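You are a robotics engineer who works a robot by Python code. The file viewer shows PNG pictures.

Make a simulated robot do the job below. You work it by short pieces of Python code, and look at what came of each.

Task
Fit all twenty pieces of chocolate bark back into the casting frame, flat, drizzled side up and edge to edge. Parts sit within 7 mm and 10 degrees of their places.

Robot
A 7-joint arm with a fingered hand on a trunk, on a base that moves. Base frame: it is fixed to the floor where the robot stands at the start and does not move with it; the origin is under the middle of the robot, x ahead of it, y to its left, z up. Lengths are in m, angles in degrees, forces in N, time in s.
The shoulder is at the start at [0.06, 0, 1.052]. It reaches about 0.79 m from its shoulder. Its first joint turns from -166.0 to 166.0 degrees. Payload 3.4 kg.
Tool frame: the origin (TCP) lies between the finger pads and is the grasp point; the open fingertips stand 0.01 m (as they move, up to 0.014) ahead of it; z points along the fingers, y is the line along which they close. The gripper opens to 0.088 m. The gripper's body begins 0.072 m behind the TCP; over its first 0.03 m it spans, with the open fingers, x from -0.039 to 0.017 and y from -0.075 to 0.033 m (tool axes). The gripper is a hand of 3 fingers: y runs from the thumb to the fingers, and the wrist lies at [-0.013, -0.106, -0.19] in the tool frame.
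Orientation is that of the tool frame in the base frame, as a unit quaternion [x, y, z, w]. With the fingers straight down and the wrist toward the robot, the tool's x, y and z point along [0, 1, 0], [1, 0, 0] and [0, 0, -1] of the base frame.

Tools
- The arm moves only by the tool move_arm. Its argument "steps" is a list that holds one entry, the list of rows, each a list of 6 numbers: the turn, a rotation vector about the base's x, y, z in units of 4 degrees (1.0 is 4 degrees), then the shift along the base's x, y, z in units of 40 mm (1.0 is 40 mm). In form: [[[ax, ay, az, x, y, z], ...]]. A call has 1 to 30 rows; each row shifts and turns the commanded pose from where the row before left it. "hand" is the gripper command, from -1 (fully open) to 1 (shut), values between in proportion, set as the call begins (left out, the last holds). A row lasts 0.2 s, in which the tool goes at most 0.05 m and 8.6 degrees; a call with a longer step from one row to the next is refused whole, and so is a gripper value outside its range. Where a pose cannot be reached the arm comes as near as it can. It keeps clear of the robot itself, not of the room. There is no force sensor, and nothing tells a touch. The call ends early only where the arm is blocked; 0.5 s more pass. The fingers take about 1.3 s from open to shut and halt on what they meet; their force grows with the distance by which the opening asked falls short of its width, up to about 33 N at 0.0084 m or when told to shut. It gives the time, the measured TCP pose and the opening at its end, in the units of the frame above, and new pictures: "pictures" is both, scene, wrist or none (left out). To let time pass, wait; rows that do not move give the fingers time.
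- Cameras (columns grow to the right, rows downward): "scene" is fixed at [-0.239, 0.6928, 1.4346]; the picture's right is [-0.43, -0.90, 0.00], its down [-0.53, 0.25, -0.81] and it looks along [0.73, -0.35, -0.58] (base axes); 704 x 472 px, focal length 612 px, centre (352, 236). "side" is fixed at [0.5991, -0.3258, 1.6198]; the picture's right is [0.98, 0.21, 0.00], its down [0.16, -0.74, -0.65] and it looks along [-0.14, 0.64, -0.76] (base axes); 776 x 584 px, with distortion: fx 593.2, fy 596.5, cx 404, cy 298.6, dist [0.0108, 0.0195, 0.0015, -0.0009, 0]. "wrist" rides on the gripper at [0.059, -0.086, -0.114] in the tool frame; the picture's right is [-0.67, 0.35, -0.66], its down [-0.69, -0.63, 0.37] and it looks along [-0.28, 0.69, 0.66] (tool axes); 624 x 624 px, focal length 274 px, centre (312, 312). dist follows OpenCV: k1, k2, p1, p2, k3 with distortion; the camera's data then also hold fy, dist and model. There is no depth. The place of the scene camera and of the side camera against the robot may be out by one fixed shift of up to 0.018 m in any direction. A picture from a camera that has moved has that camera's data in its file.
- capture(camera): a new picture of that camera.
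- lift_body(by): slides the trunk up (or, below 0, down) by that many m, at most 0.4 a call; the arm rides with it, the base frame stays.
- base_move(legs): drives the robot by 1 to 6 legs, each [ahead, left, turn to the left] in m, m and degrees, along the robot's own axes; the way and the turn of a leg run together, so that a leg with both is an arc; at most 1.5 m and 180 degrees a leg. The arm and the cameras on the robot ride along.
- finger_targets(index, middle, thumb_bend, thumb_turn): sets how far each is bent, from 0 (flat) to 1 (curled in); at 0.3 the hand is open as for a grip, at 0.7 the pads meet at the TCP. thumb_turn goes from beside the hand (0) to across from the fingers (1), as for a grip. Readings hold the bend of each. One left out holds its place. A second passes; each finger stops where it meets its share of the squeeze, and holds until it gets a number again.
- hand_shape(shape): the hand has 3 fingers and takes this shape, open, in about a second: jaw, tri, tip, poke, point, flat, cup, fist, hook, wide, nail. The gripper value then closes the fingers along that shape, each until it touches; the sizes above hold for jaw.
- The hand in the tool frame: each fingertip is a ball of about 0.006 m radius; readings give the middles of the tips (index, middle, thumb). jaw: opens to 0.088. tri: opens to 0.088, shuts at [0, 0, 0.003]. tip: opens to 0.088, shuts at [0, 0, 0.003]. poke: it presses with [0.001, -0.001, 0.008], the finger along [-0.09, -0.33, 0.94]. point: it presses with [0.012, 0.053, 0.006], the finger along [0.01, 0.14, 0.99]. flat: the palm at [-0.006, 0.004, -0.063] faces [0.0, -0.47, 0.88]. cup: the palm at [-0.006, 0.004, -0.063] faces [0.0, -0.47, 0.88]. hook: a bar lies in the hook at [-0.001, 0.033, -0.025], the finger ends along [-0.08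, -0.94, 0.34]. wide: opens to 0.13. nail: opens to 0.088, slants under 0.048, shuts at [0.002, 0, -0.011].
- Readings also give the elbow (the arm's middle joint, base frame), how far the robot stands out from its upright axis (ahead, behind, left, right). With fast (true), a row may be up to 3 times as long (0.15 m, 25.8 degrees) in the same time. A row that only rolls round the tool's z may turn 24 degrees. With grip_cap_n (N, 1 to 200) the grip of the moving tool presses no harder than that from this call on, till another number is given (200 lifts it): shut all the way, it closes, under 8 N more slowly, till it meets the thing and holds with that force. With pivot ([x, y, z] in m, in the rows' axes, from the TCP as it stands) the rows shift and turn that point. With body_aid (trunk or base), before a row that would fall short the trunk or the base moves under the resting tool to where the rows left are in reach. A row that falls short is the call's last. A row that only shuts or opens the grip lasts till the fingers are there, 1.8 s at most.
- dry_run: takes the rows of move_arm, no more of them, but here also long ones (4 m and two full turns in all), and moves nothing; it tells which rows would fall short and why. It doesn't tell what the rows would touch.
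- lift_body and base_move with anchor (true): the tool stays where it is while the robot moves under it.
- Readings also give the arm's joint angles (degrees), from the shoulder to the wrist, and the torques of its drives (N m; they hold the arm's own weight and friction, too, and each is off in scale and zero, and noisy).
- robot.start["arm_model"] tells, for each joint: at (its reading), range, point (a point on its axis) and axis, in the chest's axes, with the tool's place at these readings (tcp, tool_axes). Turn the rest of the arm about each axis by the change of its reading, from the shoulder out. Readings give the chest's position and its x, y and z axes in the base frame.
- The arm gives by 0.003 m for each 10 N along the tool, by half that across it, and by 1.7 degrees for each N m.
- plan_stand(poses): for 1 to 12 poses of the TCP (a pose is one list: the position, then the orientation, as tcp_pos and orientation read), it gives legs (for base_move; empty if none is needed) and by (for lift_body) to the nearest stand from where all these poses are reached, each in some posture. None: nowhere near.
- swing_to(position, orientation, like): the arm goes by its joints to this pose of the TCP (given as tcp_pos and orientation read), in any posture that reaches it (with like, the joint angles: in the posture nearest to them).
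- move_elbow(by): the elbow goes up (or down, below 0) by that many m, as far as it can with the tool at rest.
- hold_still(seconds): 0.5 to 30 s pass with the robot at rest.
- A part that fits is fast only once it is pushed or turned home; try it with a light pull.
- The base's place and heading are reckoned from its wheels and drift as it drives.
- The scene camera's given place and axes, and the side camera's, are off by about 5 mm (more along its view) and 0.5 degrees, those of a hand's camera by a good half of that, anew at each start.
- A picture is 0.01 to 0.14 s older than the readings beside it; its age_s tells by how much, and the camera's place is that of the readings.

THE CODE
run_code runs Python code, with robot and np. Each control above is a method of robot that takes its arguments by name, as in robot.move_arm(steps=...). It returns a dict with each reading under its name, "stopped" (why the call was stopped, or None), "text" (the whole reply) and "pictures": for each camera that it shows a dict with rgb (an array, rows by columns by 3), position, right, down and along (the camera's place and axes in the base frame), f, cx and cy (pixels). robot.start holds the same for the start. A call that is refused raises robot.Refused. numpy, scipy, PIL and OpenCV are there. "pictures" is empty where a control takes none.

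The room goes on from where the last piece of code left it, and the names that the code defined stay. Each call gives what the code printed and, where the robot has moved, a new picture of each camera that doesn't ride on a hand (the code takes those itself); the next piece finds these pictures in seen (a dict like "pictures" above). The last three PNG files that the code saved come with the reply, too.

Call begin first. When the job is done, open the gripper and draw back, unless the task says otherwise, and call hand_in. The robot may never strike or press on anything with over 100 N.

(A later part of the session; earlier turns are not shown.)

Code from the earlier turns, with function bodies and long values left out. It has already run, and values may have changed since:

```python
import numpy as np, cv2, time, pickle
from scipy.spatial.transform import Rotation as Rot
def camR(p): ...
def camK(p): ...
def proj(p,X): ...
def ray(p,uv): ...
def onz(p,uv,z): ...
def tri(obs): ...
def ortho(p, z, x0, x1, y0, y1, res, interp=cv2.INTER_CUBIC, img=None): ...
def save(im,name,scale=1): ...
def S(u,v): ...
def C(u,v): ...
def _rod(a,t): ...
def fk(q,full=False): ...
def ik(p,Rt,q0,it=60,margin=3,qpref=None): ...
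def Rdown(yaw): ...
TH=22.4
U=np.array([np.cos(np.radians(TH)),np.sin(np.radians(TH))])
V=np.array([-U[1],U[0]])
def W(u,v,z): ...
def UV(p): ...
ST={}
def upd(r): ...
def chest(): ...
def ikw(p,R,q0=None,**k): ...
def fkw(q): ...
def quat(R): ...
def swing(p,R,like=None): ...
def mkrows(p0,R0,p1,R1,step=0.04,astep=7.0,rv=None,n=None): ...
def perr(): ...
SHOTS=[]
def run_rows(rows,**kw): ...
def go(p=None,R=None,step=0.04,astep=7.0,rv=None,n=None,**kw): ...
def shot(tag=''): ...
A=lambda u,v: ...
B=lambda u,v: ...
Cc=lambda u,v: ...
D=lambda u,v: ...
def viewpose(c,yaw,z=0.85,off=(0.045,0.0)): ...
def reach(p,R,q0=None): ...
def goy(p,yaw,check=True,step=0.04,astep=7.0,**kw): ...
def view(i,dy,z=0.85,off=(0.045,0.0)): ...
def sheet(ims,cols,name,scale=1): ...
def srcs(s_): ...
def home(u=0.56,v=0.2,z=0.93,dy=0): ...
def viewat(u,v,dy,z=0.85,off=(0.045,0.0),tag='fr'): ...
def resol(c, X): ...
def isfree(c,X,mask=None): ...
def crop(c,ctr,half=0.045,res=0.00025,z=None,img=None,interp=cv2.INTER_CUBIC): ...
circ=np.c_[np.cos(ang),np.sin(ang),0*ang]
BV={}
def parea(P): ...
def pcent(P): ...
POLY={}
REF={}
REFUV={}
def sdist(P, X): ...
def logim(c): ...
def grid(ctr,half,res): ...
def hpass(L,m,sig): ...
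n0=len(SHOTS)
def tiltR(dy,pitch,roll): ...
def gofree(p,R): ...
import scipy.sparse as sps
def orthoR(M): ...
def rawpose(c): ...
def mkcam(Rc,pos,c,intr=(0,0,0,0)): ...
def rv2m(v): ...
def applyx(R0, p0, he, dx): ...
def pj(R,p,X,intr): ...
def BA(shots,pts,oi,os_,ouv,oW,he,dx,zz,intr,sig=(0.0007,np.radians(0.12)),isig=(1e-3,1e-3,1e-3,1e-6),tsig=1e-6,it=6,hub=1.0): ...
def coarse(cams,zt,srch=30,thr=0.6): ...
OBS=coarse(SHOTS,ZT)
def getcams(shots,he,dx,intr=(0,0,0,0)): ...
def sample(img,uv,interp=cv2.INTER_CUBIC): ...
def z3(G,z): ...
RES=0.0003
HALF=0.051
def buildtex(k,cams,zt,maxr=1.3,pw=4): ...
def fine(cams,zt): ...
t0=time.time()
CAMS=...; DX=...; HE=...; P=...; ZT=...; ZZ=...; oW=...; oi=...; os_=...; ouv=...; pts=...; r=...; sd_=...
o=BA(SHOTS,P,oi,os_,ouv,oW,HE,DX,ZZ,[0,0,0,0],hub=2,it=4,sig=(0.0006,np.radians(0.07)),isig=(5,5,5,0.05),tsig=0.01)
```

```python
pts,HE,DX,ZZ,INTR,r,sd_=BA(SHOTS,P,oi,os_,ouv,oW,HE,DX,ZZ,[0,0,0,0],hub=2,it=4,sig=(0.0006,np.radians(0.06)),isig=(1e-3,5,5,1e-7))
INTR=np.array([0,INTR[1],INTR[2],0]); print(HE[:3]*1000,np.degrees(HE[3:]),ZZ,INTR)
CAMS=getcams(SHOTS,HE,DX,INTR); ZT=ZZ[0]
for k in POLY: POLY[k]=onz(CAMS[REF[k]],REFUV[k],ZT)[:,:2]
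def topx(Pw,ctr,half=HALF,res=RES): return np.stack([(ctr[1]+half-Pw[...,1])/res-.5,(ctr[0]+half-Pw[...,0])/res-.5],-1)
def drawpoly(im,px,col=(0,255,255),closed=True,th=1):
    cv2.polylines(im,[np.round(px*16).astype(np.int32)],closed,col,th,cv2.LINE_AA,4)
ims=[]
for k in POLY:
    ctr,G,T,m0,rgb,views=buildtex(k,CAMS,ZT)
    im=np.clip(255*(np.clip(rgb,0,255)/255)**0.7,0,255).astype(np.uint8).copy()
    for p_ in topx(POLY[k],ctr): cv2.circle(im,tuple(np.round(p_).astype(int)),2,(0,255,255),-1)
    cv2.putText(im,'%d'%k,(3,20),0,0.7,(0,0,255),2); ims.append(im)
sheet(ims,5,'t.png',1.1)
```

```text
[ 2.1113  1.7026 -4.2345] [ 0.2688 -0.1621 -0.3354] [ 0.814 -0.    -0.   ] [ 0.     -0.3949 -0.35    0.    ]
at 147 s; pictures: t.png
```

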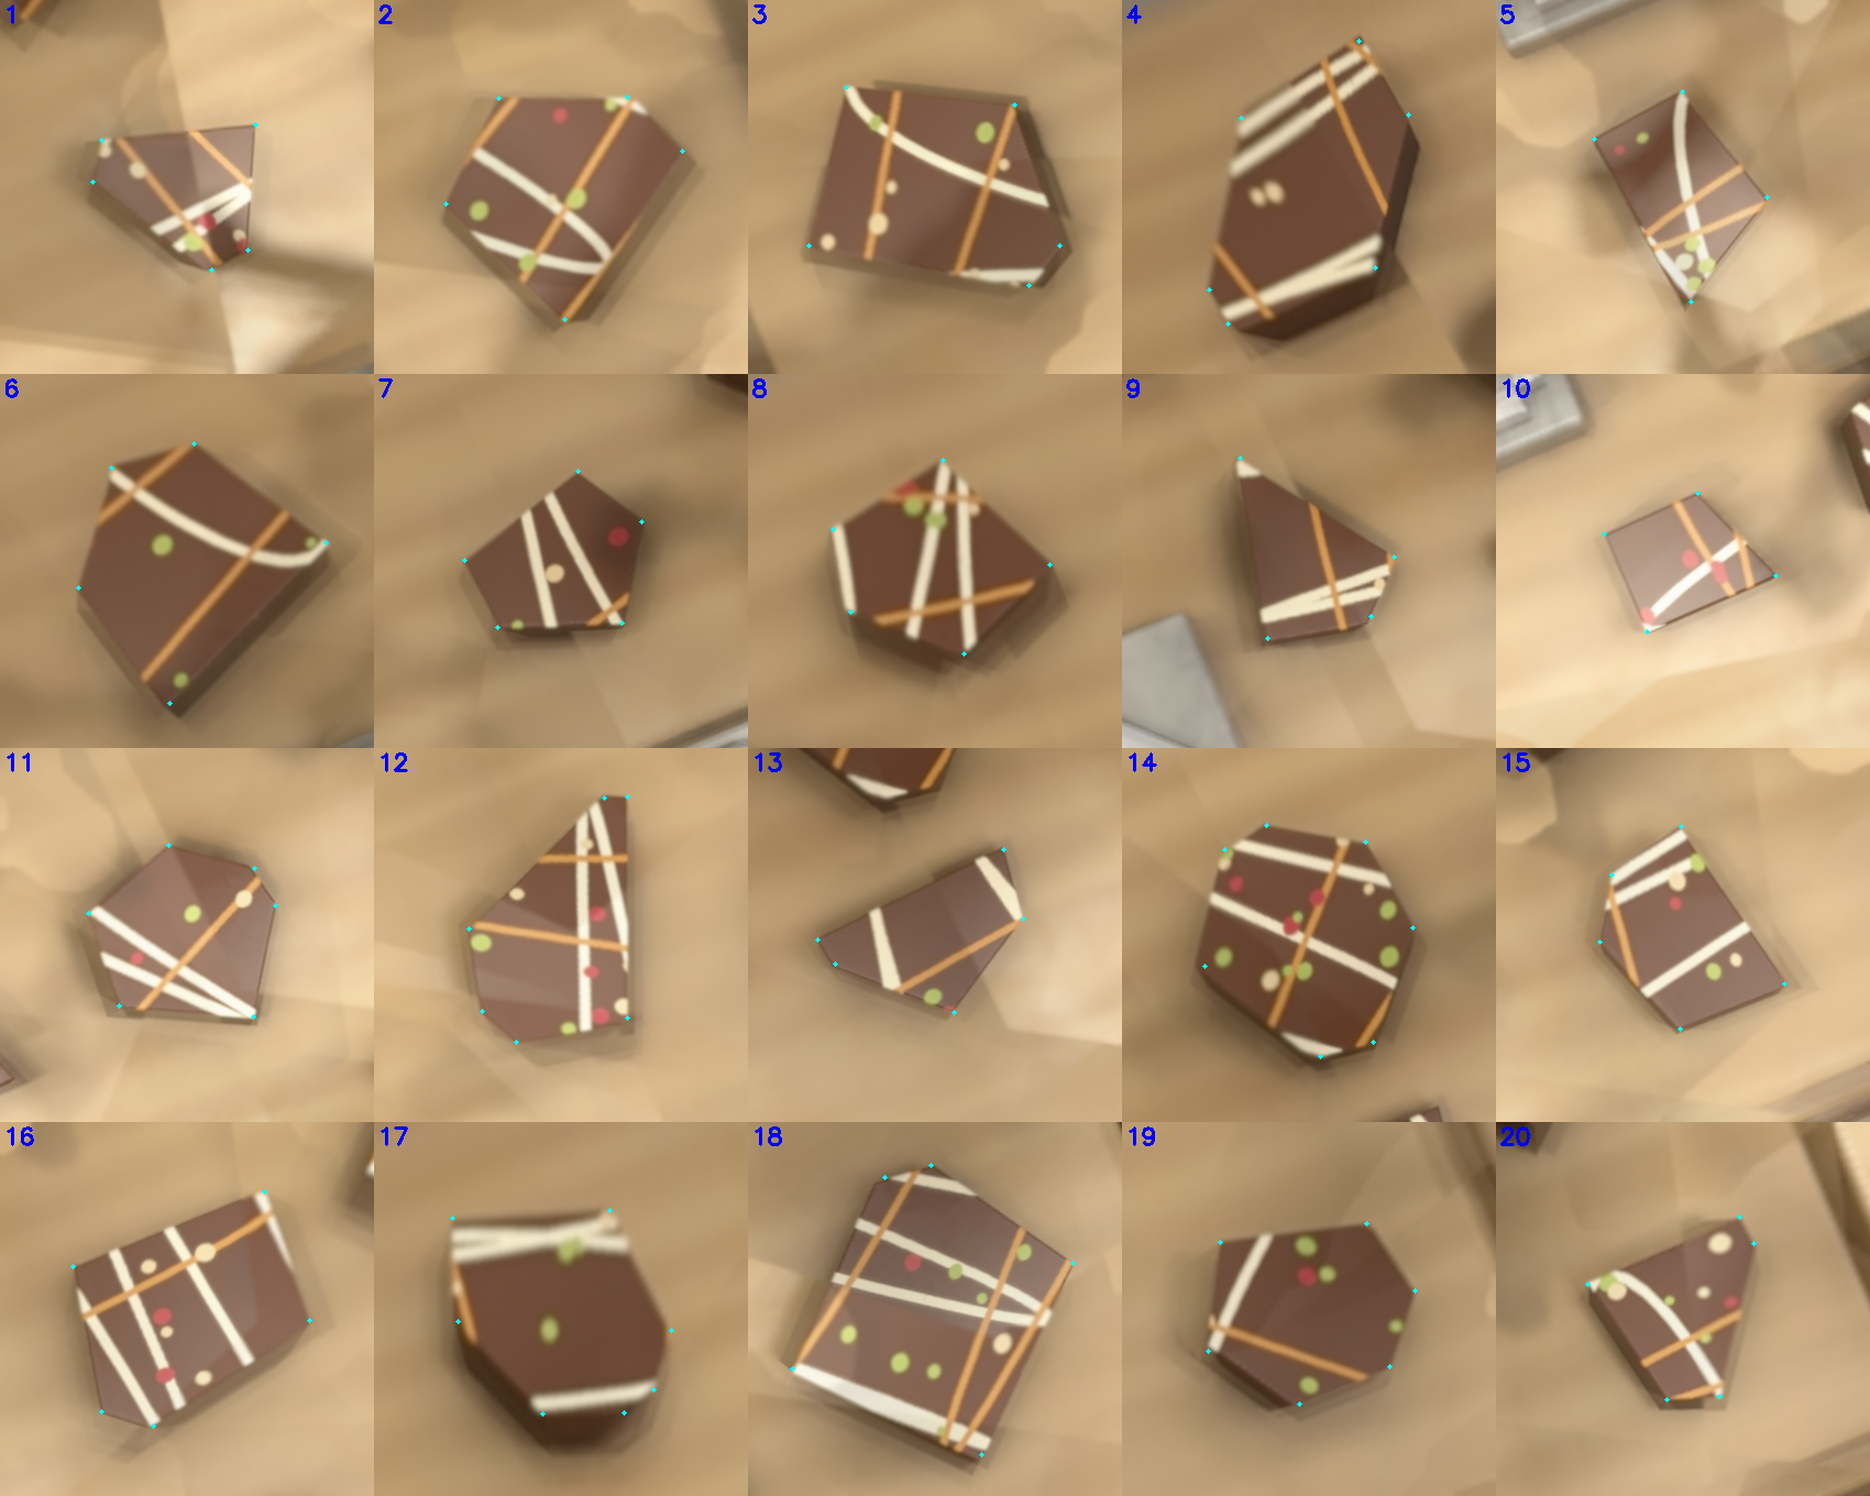

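```python
def redim(c):
    if 'G' not in c: c['G']=c['rgb'][...,:2].astype(np.float32).mean(2)
    return c['G']
def edge_meas(c,a,b,z,rng=0.003,mask=None,endcut=0.002,sign=1,minc=15,img=None,relc=0.25):
    L=np.linalg.norm(b-a); e=(b-a)/L; n=np.array([e[1],-e[0]])
    ec=min(endcut,L*0.3); ts=np.arange(ec,L-ec+1e-9,0.001)
    mid=np.r_[(a+b)/2,z]; Jp=np.stack([(proj(c,mid+np.r_[e*1e-3,0])-proj(c,mid)),(proj(c,mid+np.r_[n*1e-3,0])-proj(c,mid))],1)
    mmpp=np.linalg.norm(Jp[:,0])/abs(np.linalg.det(Jp))   # mm along n per px across the edge
    st=0.25*mmpp*1e-3; K=int(np.ceil(rng/st))+10; ds=np.arange(-K,K+1)*st
    X=z3(a+ts[:,None,None]*e+ds[None,:,None]*n,z)
    ok=isfree(c,X,mask).all(1); I=sample(redim(c) if img is None else img,proj(c,X))*1.0
    g=sign*np.gradient(cv2.GaussianBlur(I,(0,0),sigmaX=1.5,sigmaY=0.6),axis=1)
    j=np.argmax(g[:,10:-10],1)+10; r_=np.arange(len(ts))
    g0,g1,g2=g[r_,j-1],g[r_,j],g[r_,j+1]; den=g0-2*g1+g2
    d=ds[j]+st*np.where(den<0,0.5*(g0-g2)/np.minimum(den,-1e-9),0)
    lo=I[r_,j-9*sign];hi=I[r_,j+9*sign]
    ok&=(j>10)&(j<2*K-10)&(hi-lo>minc)&(hi-lo>relc*hi)
    return ts/L,d,ok,mmpp,lo,hi,n
def lines2poly(A,B):
    # edge i runs A[i]->B[i]; vertex i = meet of edge i-1 and edge i
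    P=[]
    for i in range(len(A)):
        a,b,c_,d=A[i-1],B[i-1],A[i],B[i]; t=np.linalg.solve(np.c_[b-a,c_-d],c_-a); P.append(a+t[0]*(b-a))
    return np.array(P)
def fitedges(cams,zf,zb,rng):
    rows=[];off={};N=3
    for k in POLY: off[k]=N; N+=2*len(POLY[k])
    for k,P in POLY.items():
        ctr=np.r_[pcent(P),zf]
        for c in cams:
            if (ctr-c['position'])@c['along']<0.03 or resol(c,ctr)[0]>1.7: continue
            for i in range(len(P)):
                a,b=P[i],P[(i+1)%len(P)]; e=(b-a)/np.linalg.norm(b-a); n=np.array([e[1],-e[0]])
                sl=n@(a-c['position'][:2])/(c['position'][2]-zf)
                if abs(sl)<0.12 and sl<0.05: continue
                top=sl>0; z=zf if top else zb
                t,d,ok,mmpp,lo,hi,n=edge_meas(c,a,b,z,rng)
                if ok.sum()<3: continue
                ok&=lo<np.percentile(lo[ok],30)*1.2+4
                sl=n@(a-c['position'][:2])/(c['position'][2]-z)
                for tt,dd in zip(t[ok],d[ok]): rows.append((k,i,c['idx'],tt,dd,sl,top,mmpp))
    Rw=np.array(rows,float); M=len(Rw); col=np.array([off[int(r[0])]+2*int(r[1]) for r in Rw]); ri=np.arange(M)
    A=sps.csr_matrix((np.r_[1-Rw[:,3],Rw[:,3],Rw[:,5],Rw[:,7]*1e-3],(np.tile(ri,4),np.r_[col,col+1,np.where(Rw[:,6]>0,0,1),np.full(M,2)])),shape=(M,N))
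    w0=1/(Rw[:,7]*0.0002); w=w0.copy()
    for it in range(15):
        Aw=sps.diags(w)@A; H=(Aw.T@Aw).toarray()+np.eye(N)/0.002**2; H[2,2]=(Aw.T@Aw)[2,2]+1
        x=np.linalg.solve(H,Aw.T@(w*Rw[:,4])); r=Rw[:,4]-A@x; w=w0/np.sqrt(1+(r*w0)**2)
    for k,P in list(POLY.items()):
        Q=np.roll(P,-1,0); E=(Q-P)/np.linalg.norm(Q-P,axis=1)[:,None]; Nn=np.c_[E[:,1],-E[:,0]]; xx=x[off[k]:off[k]+2*len(P)].reshape(-1,2)
        POLY[k]=lines2poly(P+Nn*xx[:,:1],Q+Nn*xx[:,1:])
    return x,Rw,r
ZF=ZT-0.0003;ZB=ZT-0.012
POLY0={k:v.copy() for k,v in POLY.items()}
for rng in (0.005,0.003,0.002,0.002):
    x,Rw,r=fitedges(CAMS,ZF,ZB,rng); ZF+=x[0];ZB+=x[1]; print(len(Rw),ZF,ZB,'bias px',x[2],'mad mm',np.median(np.abs(r))*1000, sum(parea(P) for P in POLY.values()))
for k in POLY:
    P=POLY[k]; m=Rw[:,0]==k
    print(k,np.linalg.norm(np.roll(P,-1,0)-P,axis=1).round(4)*1000,[ (int((m&(Rw[:,1]==i)).sum()),round(float(np.median(np.abs(r[m&(Rw[:,1]==i)]))*1000),2)) for i in range(len(P))], np.abs(P-POLY0[k]).max().round(4))
```

```text
27542 0.8140100396340886 0.8008421874429712 bias px -0.36580459070538823 mad mm 0.1249959010894426 0.03958963848441478
26856 0.8140264215690023 0.8008351348635464 bias px -0.38631942471382086 mad mm 0.11527042728315592 0.03975392406610177
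26510 0.8140346368954556 0.8008470526706664 bias px -0.383456525919274 mad mm 0.11053060514651124 0.03974690864104784
26513 0.8140390130273225 0.8008422576778335 bias px -0.3871932446786674 mad mm 0.11010665633474079 0.03974606533865595
1 [40.3 12.  34.8 37.9 15.2] [(177, 0.1), (32, 0.07), (134, 0.09), (142, 0.72), (71, 0.69)] 0.0039
2 [48.5 56.7 20.6 30.6 35.3] [(249, 0.12), (440, 0.09), (122, 0.08), (173, 0.09), (209, 0.14)] 0.0058
3 [61.1 14.2 41.2 45.3 45.4] [(422, 0.11), (118, 0.15), (416, 0.11), (404, 0.13), (382, 0.07)] 0.0009
4 [14.3 40.2 42.1 21.6 43.  41.9] [(50, 0.08), (296, 0.12), (382, 0.12), (134, 0.11), (127, 0.08), (194, 0.13)] 0.0055
5 [37.  38.3 27.2 51.9] [(141, 0.12), (241, 0.1), (192, 0.09), (293, 0.1)] 0.002
6 [40.5 63.4 43.6 23.7 36.3] [(389, 0.16), (729, 0.17), (397, 0.07), (132, 0.21), (265, 0.11)] 0.0016
7 [33.4 28.3 22.9 39.6 20.6] [(457, 0.09), (299, 0.13), (272, 0.11), (341, 0.08), (217, 0.1)] 0.0008
8 [33.3 35.4 41.7 35.7 21.4] [(343, 0.14), (325, 0.11), (241, 0.13), (189, 0.09), (78, 0.08)] 0.0013
9 [28.  19.8 51.3 51.1] [(388, 0.1), (182, 0.1), (485, 0.09), (597, 0.07)] 0.002
10 [38.7 31.5 27.9 29.1] [(172, 0.09), (156, 0.09), (162, 0.07), (237, 0.13)] 0.0004
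11 [36.4 31.7 12.9 22.9 28.7 26.9] [(91, 0.05), (169, 0.11), (84, 0.18), (214, 0.09), (188, 0.09), (184, 0.16)] 0.0015
12 [13.  31.1 61.2  6.4 52.5 21.9] [(95, 0.17), (325, 0.08), (802, 0.12), (69, 0.07), (625, 0.1), (245, 0.13)] 0.0007
13 [34.7 26.8 24.1 58.   9.3] [(542, 0.17), (338, 0.14), (179, 0.59), (645, 0.11), (114, 0.09)] 0.0038
14 [40.9 16.8 32.8 26.9 29.8 19.9 23.3] [(419, 0.1), (184, 0.1), (269, 0.17), (159, 0.12), (330, 0.1), (128, 0.27), (155, 0.13)] 0.0087
15 [32.2 32.7 49.  24.4 15.7] [(128, 0.14), (174, 0.1), (254, 0.09), (80, 0.06), (53, 0.12)] 0.0031
16 [13.1 54.1 38.4 53.1 40.6] [(140, 0.1), (535, 0.12), (443, 0.22), (563, 0.07), (620, 0.13)] 0.0027
17 [35.8 20.4 12.2 14.9 37.  42.9 27.1] [(267, 0.1), (143, 0.11), (68, 0.1), (60, 0.12), (163, 0.1), (29, 0.05), (77, 0.08)] 0.0016
18 [60.1 28.9 28.5 57.7 57.6] [(362, 0.53), (277, 0.1), (272, 0.11), (517, 0.12), (548, 0.08)] 0.0132
19 [29.3 28.  21.8 22.6 41.  28.1] [(257, 0.09), (217, 0.13), (129, 0.15), (153, 0.06), (182, 0.08), (114, 0.08)] 0.0022
20 [14.4 42.   9.1 44.8 37.9] [(40, 0.05), (157, 0.11), (35, 0.04), (120, 0.05), (189, 0.1)] 0.0008
at 147 s; pictures: none, as the robot has not moved
```

```python
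POLY={k:v.copy() for k,v in POLY0.items()}
# piece 4: lower right corner sits below the drizzle
def frompx(px,ctr,half=HALF,res=RES): px=np.asarray(px,float); return np.stack([ctr[0]+half-(px[...,1]+.5)*res,ctr[1]+half-(px[...,0]+.5)*res],-1)
P=POLY[4]; ctr=pcent(P); tgt=frompx(np.array([1372-374*3,276])/1.1,ctr); i=np.argmin(np.linalg.norm(P-tgt,axis=1)); P[i]=tgt
for rng in (0.0015,0.0012,0.001,0.001):
    x,Rw,r=fitedges(CAMS,ZF,ZB,rng); ZF+=x[0];ZB+=x[1]; print(len(Rw),ZF,ZB,'bias px',x[2],'mad mm',np.median(np.abs(r))*1000, sum(parea(P) for P in POLY.values()))
for k in POLY:
    P=POLY[k]; m=Rw[:,0]==k
    print(k,np.linalg.norm(np.roll(P,-1,0)-P,axis=1).round(4)*1000,[ (int((m&(Rw[:,1]==i)).sum()),round(float(np.median(np.abs(r[m&(Rw[:,1]==i)]))*1000),2)) for i in range(len(P))], np.abs(P-POLY0[k]).max().round(4))
def overlay(c,k,scale_res=0.00025,half=0.05):
    P=POLY[k];ctr=pcent(P); im=crop(c,ctr,half,scale_res,ZF).copy(); im=(255*(im/255)**0.7).astype(np.uint8)
    drawpoly(im,topx(P,ctr,half,scale_res),(0,255,255))
    B=onz(c,proj(c,z3(P,ZB)),ZF)[:,:2]
    for p_ in topx(B,ctr,half,scale_res): cv2.circle(im,tuple(np.round(p_).astype(int)),2,(255,0,255),-1)
    cv2.putText(im,'%d'%k,(3,20),0,0.7,(0,0,255),2); return im
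sheet([overlay(CAMS[BV[k-1][1 if k in(18,) else 0][1]],k) for k in POLY],5,'t.png')
```

```text
25083 0.8140574063856268 0.8008796479453136 bias px -0.36229026632625366 mad mm 0.10472263198172906 0.04020504581691466
25598 0.8140644106077227 0.8008759921625803 bias px -0.3660691908105068 mad mm 0.10321762583510652 0.04020792745855844
25578 0.8140710442514622 0.8008749567699169 bias px -0.3639754624281982 mad mm 0.10264635814429038 0.040200211729650354
25539 0.8140720130773291 0.8008724750783437 bias px -0.36369864997590207 mad mm 0.10241267648447913 0.040192995041604375
1 [39.6 12.  35.1 41.3 11.8] [(167, 0.08), (29, 0.07), (140, 0.12), (105, 0.06), (27, 0.05)] 0.0014
2 [46.6 56.6 20.6 36.2 32.6] [(230, 0.11), (424, 0.09), (118, 0.07), (207, 0.1), (108, 0.12)] 0.0014
3 [61.1 14.2 41.1 45.3 45.3] [(421, 0.11), (116, 0.14), (415, 0.1), (364, 0.1), (361, 0.07)] 0.0009
4 [14.3 40.2 42.  26.5 37.9 49.4] [(50, 0.08), (296, 0.12), (386, 0.12), (145, 0.09), (16, 0.02), (194, 0.13)] 0.0022
5 [36.9 38.1 27.2 51.9] [(139, 0.1), (244, 0.09), (156, 0.07), (290, 0.1)] 0.002
6 [40.4 63.3 45.6 22.7 35.7] [(395, 0.14), (733, 0.18), (435, 0.09), (84, 0.08), (238, 0.11)] 0.0015
7 [33.4 28.3 22.8 39.5 20.5] [(458, 0.09), (296, 0.13), (267, 0.12), (335, 0.07), (219, 0.1)] 0.0007
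8 [33.3 35.4 41.7 35.6 21.4] [(346, 0.14), (329, 0.11), (231, 0.12), (172, 0.08), (77, 0.08)] 0.0013
9 [28.  19.8 51.3 51. ] [(392, 0.1), (181, 0.1), (441, 0.09), (602, 0.07)] 0.002
10 [38.7 31.5 27.8 29.1] [(155, 0.07), (159, 0.1), (147, 0.06), (232, 0.1)] 0.0004
11 [36.4 31.7 13.  22.6 28.7 26.8] [(90, 0.05), (173, 0.1), (74, 0.17), (215, 0.09), (208, 0.09), (184, 0.17)] 0.0018
12 [13.  31.  61.1  6.4 52.5 21.9] [(112, 0.13), (334, 0.09), (764, 0.1), (69, 0.07), (587, 0.09), (253, 0.12)] 0.0007
13 [34.7 31.6 20.5 57.1  9.3] [(544, 0.17), (389, 0.13), (82, 0.06), (657, 0.12), (114, 0.09)] 0.0008
14 [40.8 16.8 32.8 26.8 28.6 13.7 31.4] [(417, 0.09), (184, 0.1), (240, 0.16), (150, 0.12), (295, 0.1), (21, 0.02), (219, 0.14)] 0.0028
15 [32.1 32.7 52.7 21.5 19.8] [(124, 0.11), (174, 0.08), (267, 0.08), (71, 0.08), (71, 0.11)] 0.0012
16 [13.  53.3 38.5 55.3 40.6] [(145, 0.1), (528, 0.12), (268, 0.11), (768, 0.09), (606, 0.12)] 0.0018
17 [35.8 20.4 12.2 14.9 37.2 42.9 26.9] [(266, 0.11), (144, 0.11), (68, 0.09), (60, 0.12), (159, 0.1), (28, 0.06), (64, 0.07)] 0.0015
18 [59.5 46.7 17.5 55.3 56.6] [(270, 0.1), (322, 0.12), (51, 0.17), (475, 0.11), (539, 0.09)] 0.0033
19 [29.3 28.  21.7 22.6 41.  28.1] [(262, 0.1), (211, 0.12), (128, 0.13), (153, 0.07), (178, 0.09), (128, 0.08)] 0.0021
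20 [14.3 42.1  9.1 44.8 37.8] [(32, 0.04), (153, 0.1), (35, 0.05), (155, 0.05), (189, 0.1)] 0.0008
at 147 s; pictures: t.png
```

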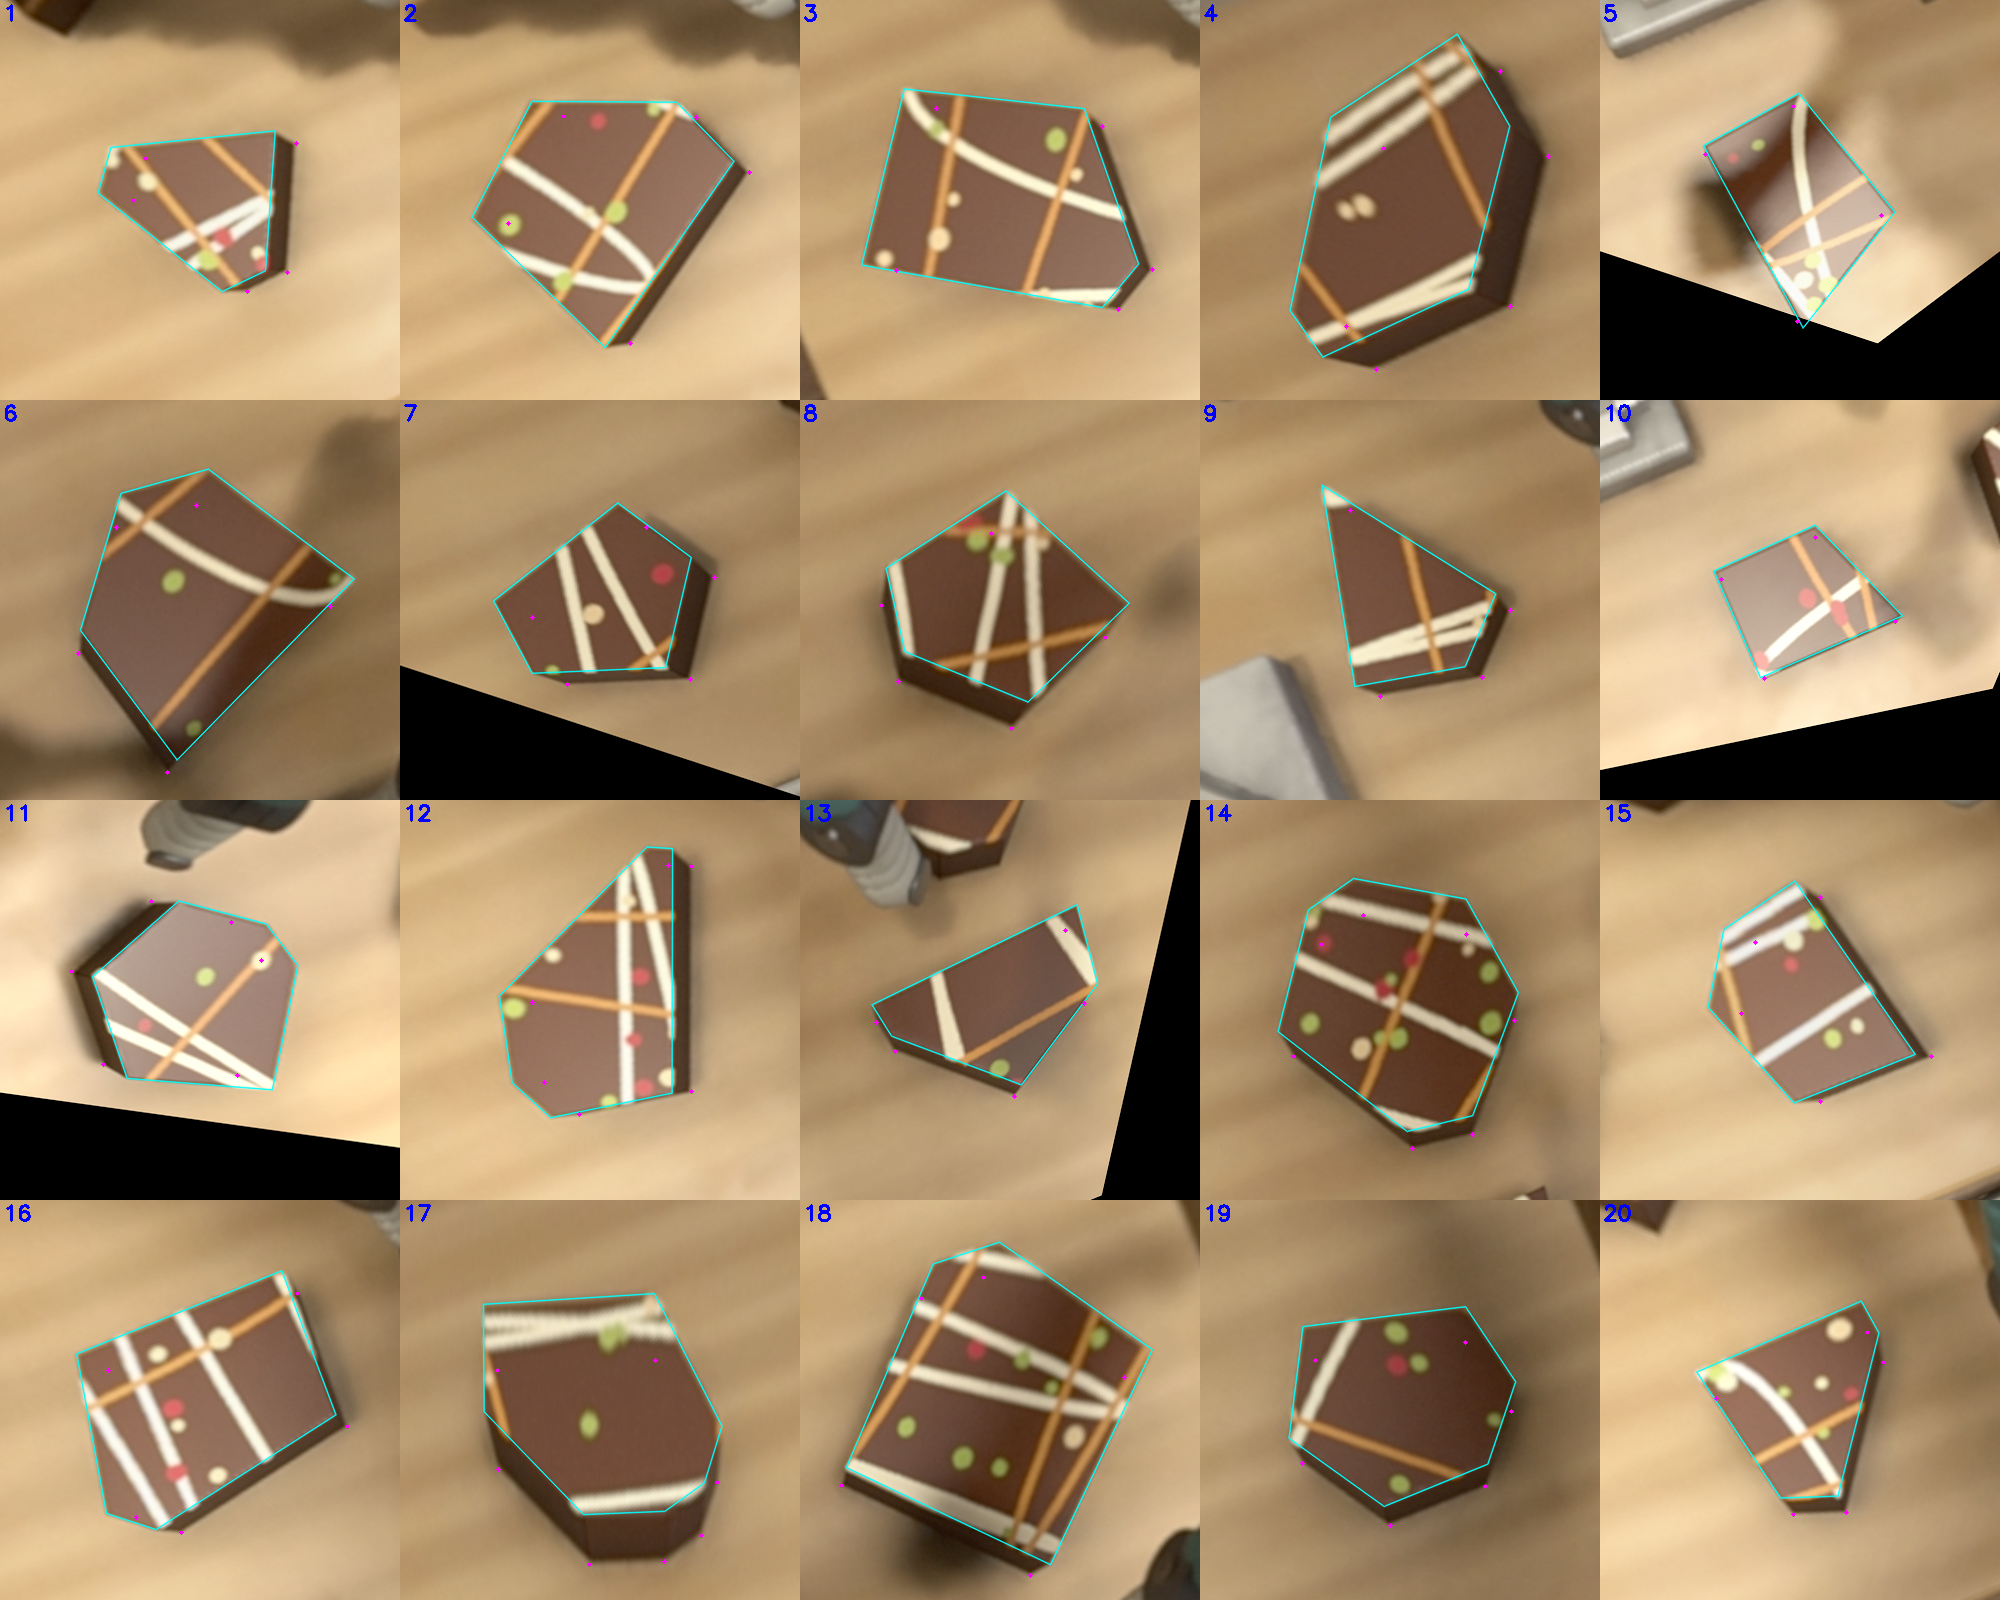

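```python
def uvgrid(u0,u1,v0,v1,res):
    us=u1-(np.arange(int(round((u1-u0)/res)))+.5)*res; vs=v1-(np.arange(int(round((v1-v0)/res)))+.5)*res
    A,B=np.meshgrid(us,vs,indexing='ij'); return A[...,None]*U+B[...,None]*V
def uvortho(c,z,u0,u1,v0,v1,res,img=None):
    X=z3(uvgrid(u0,u1,v0,v1,res),z); im=sample(c['rgb'] if img is None else img,proj(c,X)); 
    im[~isfree(c,X,np.ones(c['rgb'].shape[:2],np.uint8))]=0; return im
ims=[uvortho(CAMS[i],0.812,0.47,0.70,0.06,0.37,0.0004) for i in (55,50,51,60,46,49)]
sheet(ims,2,'f.png')
sheet([SHOTS[50]['rgb'][300:624,0:324],SHOTS[46]['rgb'][200:524,60:384],SHOTS[55]['rgb'][300:624,0:324],SHOTS[61]['rgb'][200:524,60:384]],2,'f2.png',2.6)
```

```text
at 147 s; pictures: f.png, f2.png
```

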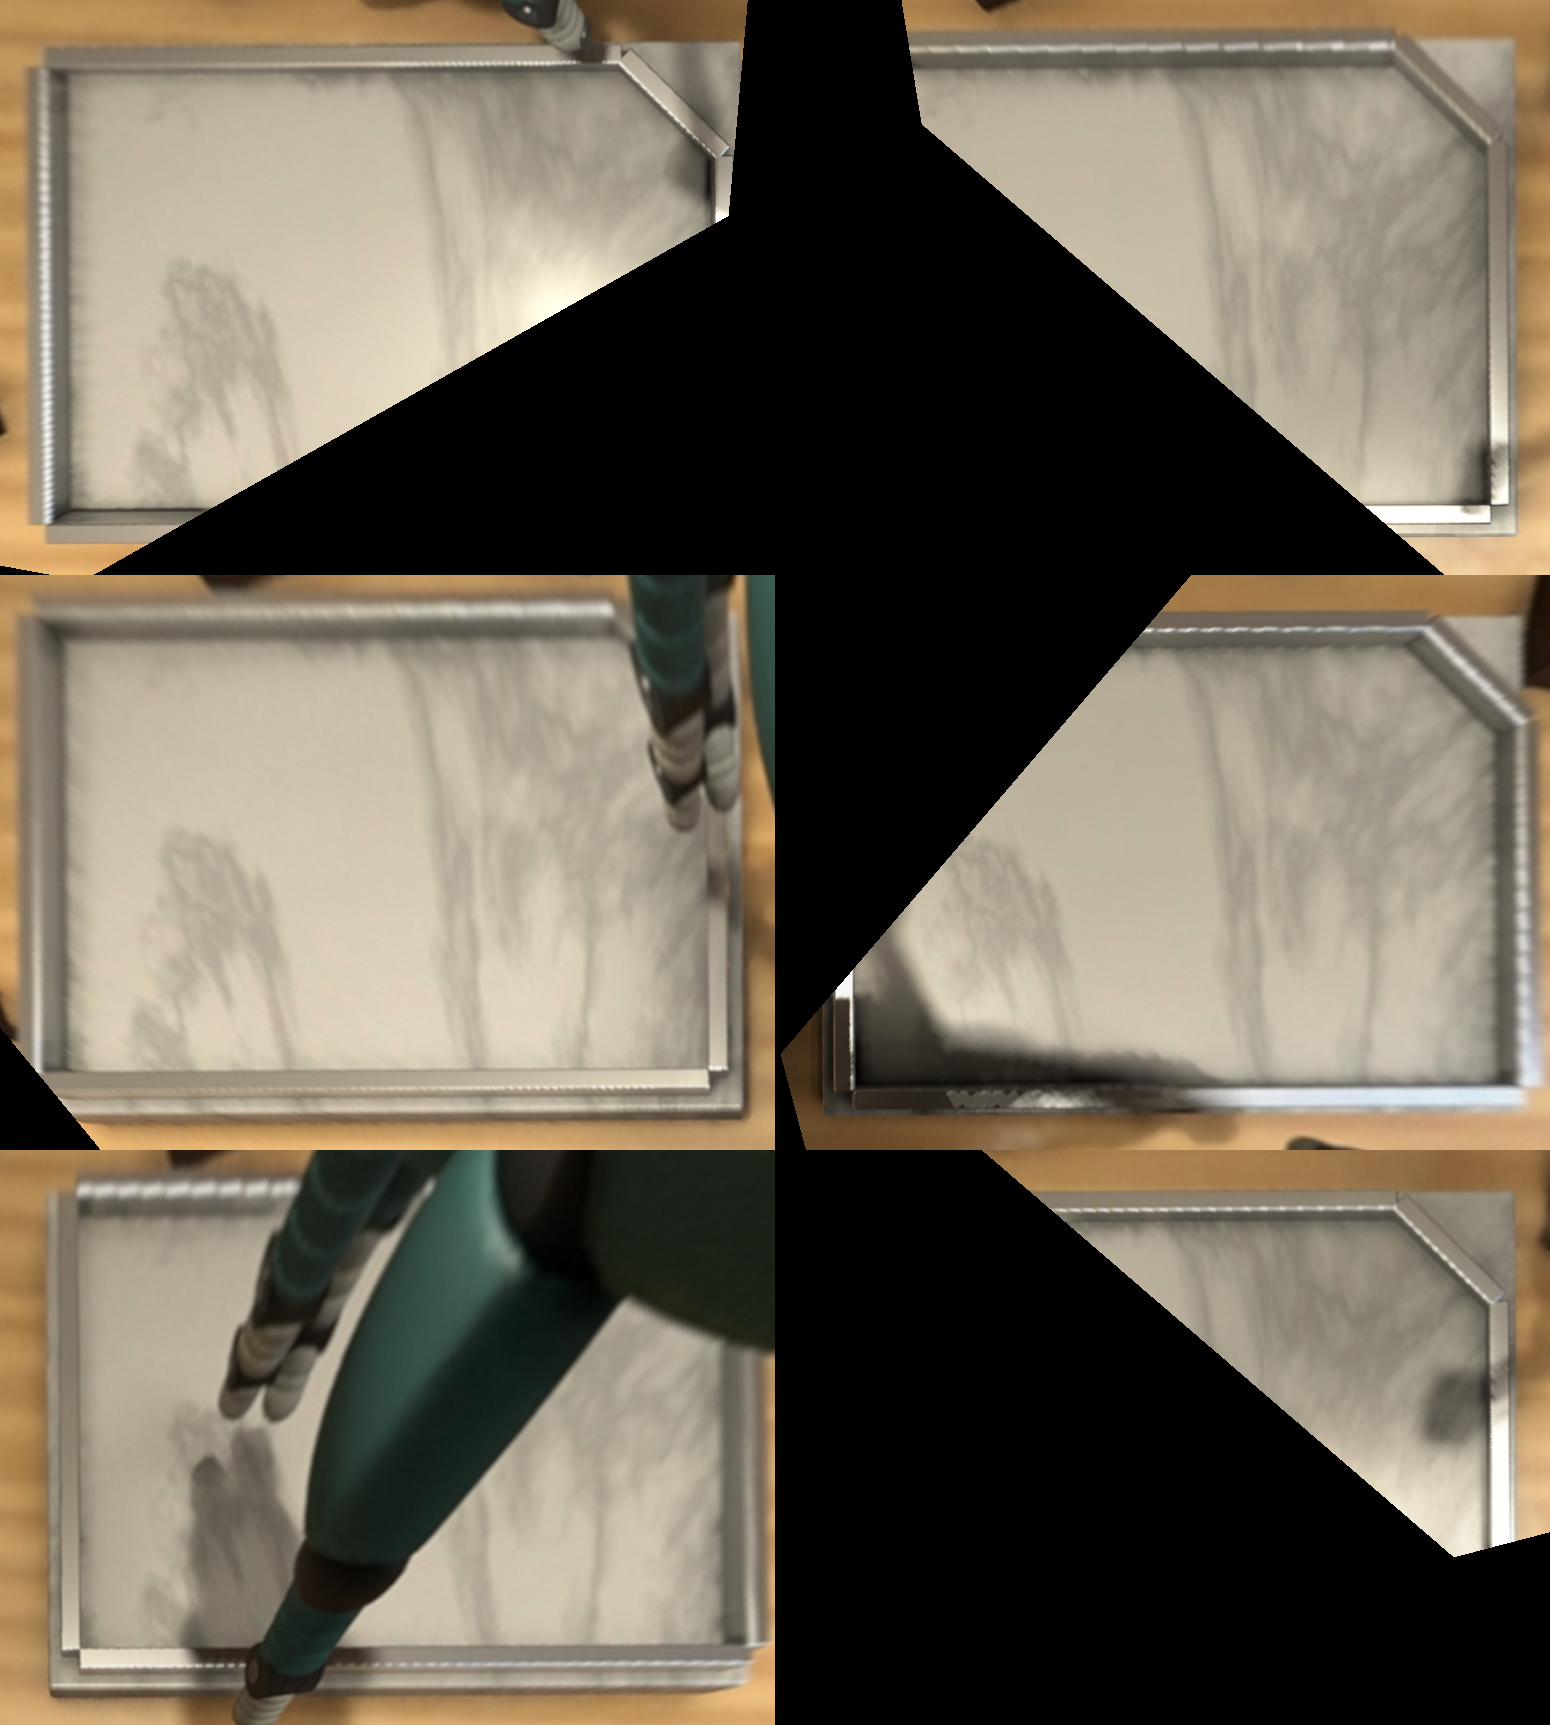

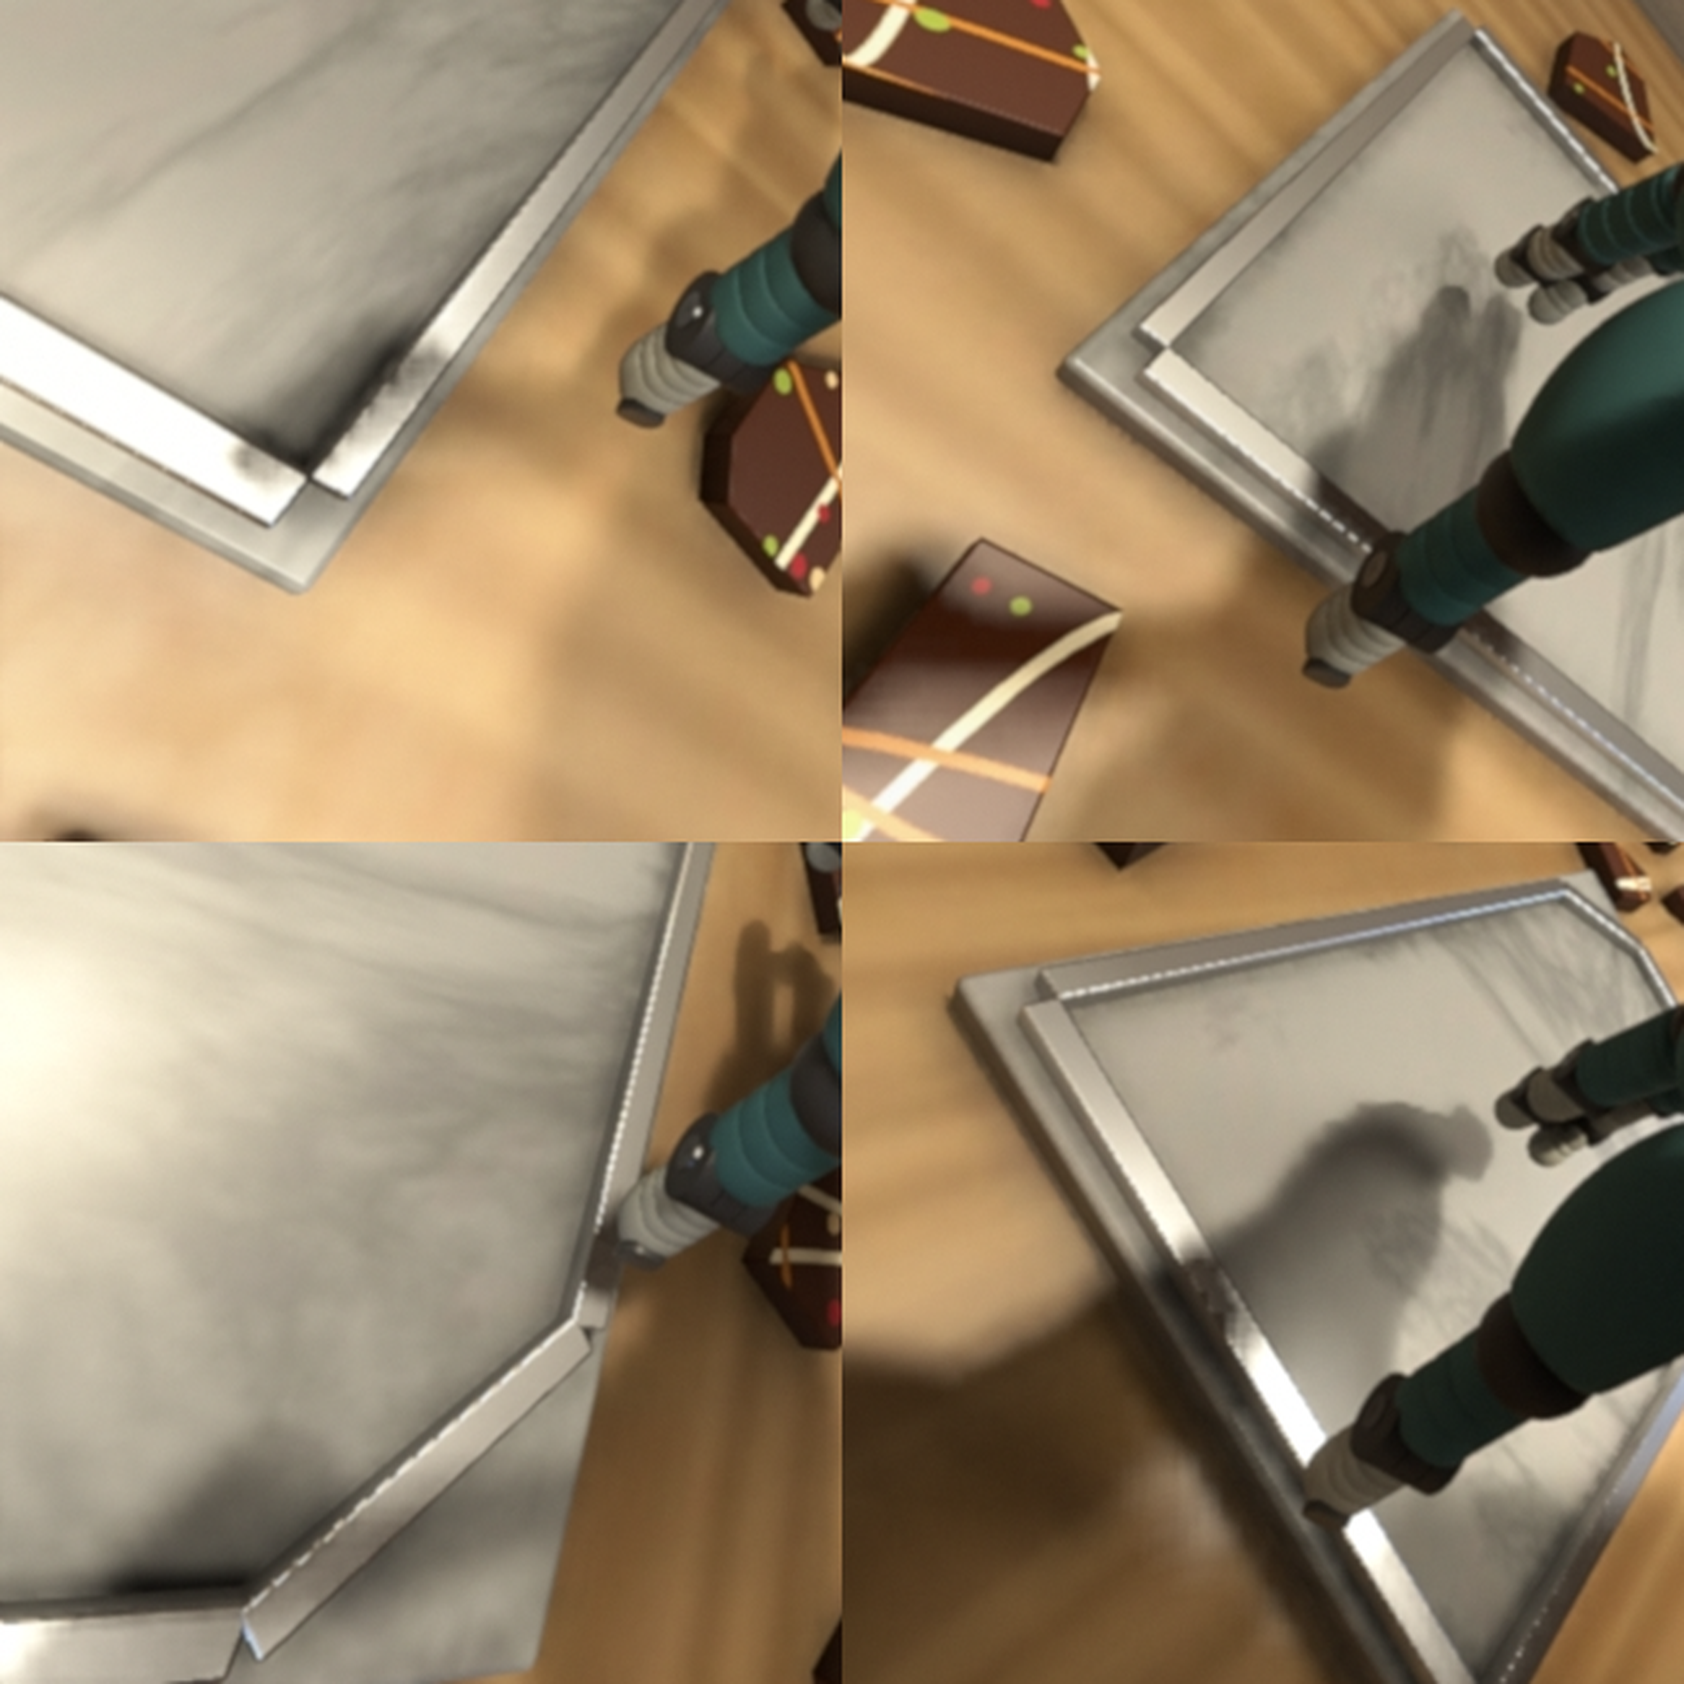

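```python
def ncc(a,b): a=a-a.mean();b=b-b.mean(); return (a*b).sum()/np.sqrt((a*a).sum()*(b*b).sum())
G=uvgrid(0.52,0.60,0.25,0.32,0.0004)
for i,j in [(55,60),(51,60),(3,55),(51,53),(45,51)]:
    sc_=[];zs=np.arange(0.806,0.820,0.0005)
    for z in zs:
        X=z3(G,z); m=isfree(CAMS[i],X)&isfree(CAMS[j],X); o=[]
        for c in (CAMS[i],CAMS[j]):
            L=sample(logim(c),proj(c,X)); o.append((cv2.GaussianBlur(L,(0,0),2)-cv2.GaussianBlur(L,(0,0),6))[m])
        sc_.append(ncc(*o))
    print(i,j,zs[np.argmax(sc_)],max(sc_))
FC=np.array([(0.4985,0.3415),(0.4985,0.0855),(0.638,0.0855),(0.672,0.1205),(0.672,0.3415)])
ims=[]
for fc in FC:
    X=W(*fc,0.819); L=sorted([(resol(c,X)[0],c['idx']) for c in CAMS if isfree(c,X+0.012*circ).all()])[:6]
    for rr,i in L:
        im=uvortho(CAMS[i],0.819,fc[0]-.015,fc[0]+.015,fc[1]-.015,fc[1]+.015,0.0001).copy(); cv2.drawMarker(im,(150,150),(255,0,0),0,12); cv2.putText(im,'%d'%i,(3,20),0,0.7,(0,0,255),2); ims.append(im)
sheet(ims,6,'f.png')
```

```text
55 60 0.8139999999999992 0.62963736
51 60 0.8139999999999992 0.62362355
3 55 0.8139999999999992 0.94490737
51 53 0.8144999999999991 0.437906
45 51 0.8139999999999992 0.9488357
at 147 s; pictures: f.png
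```

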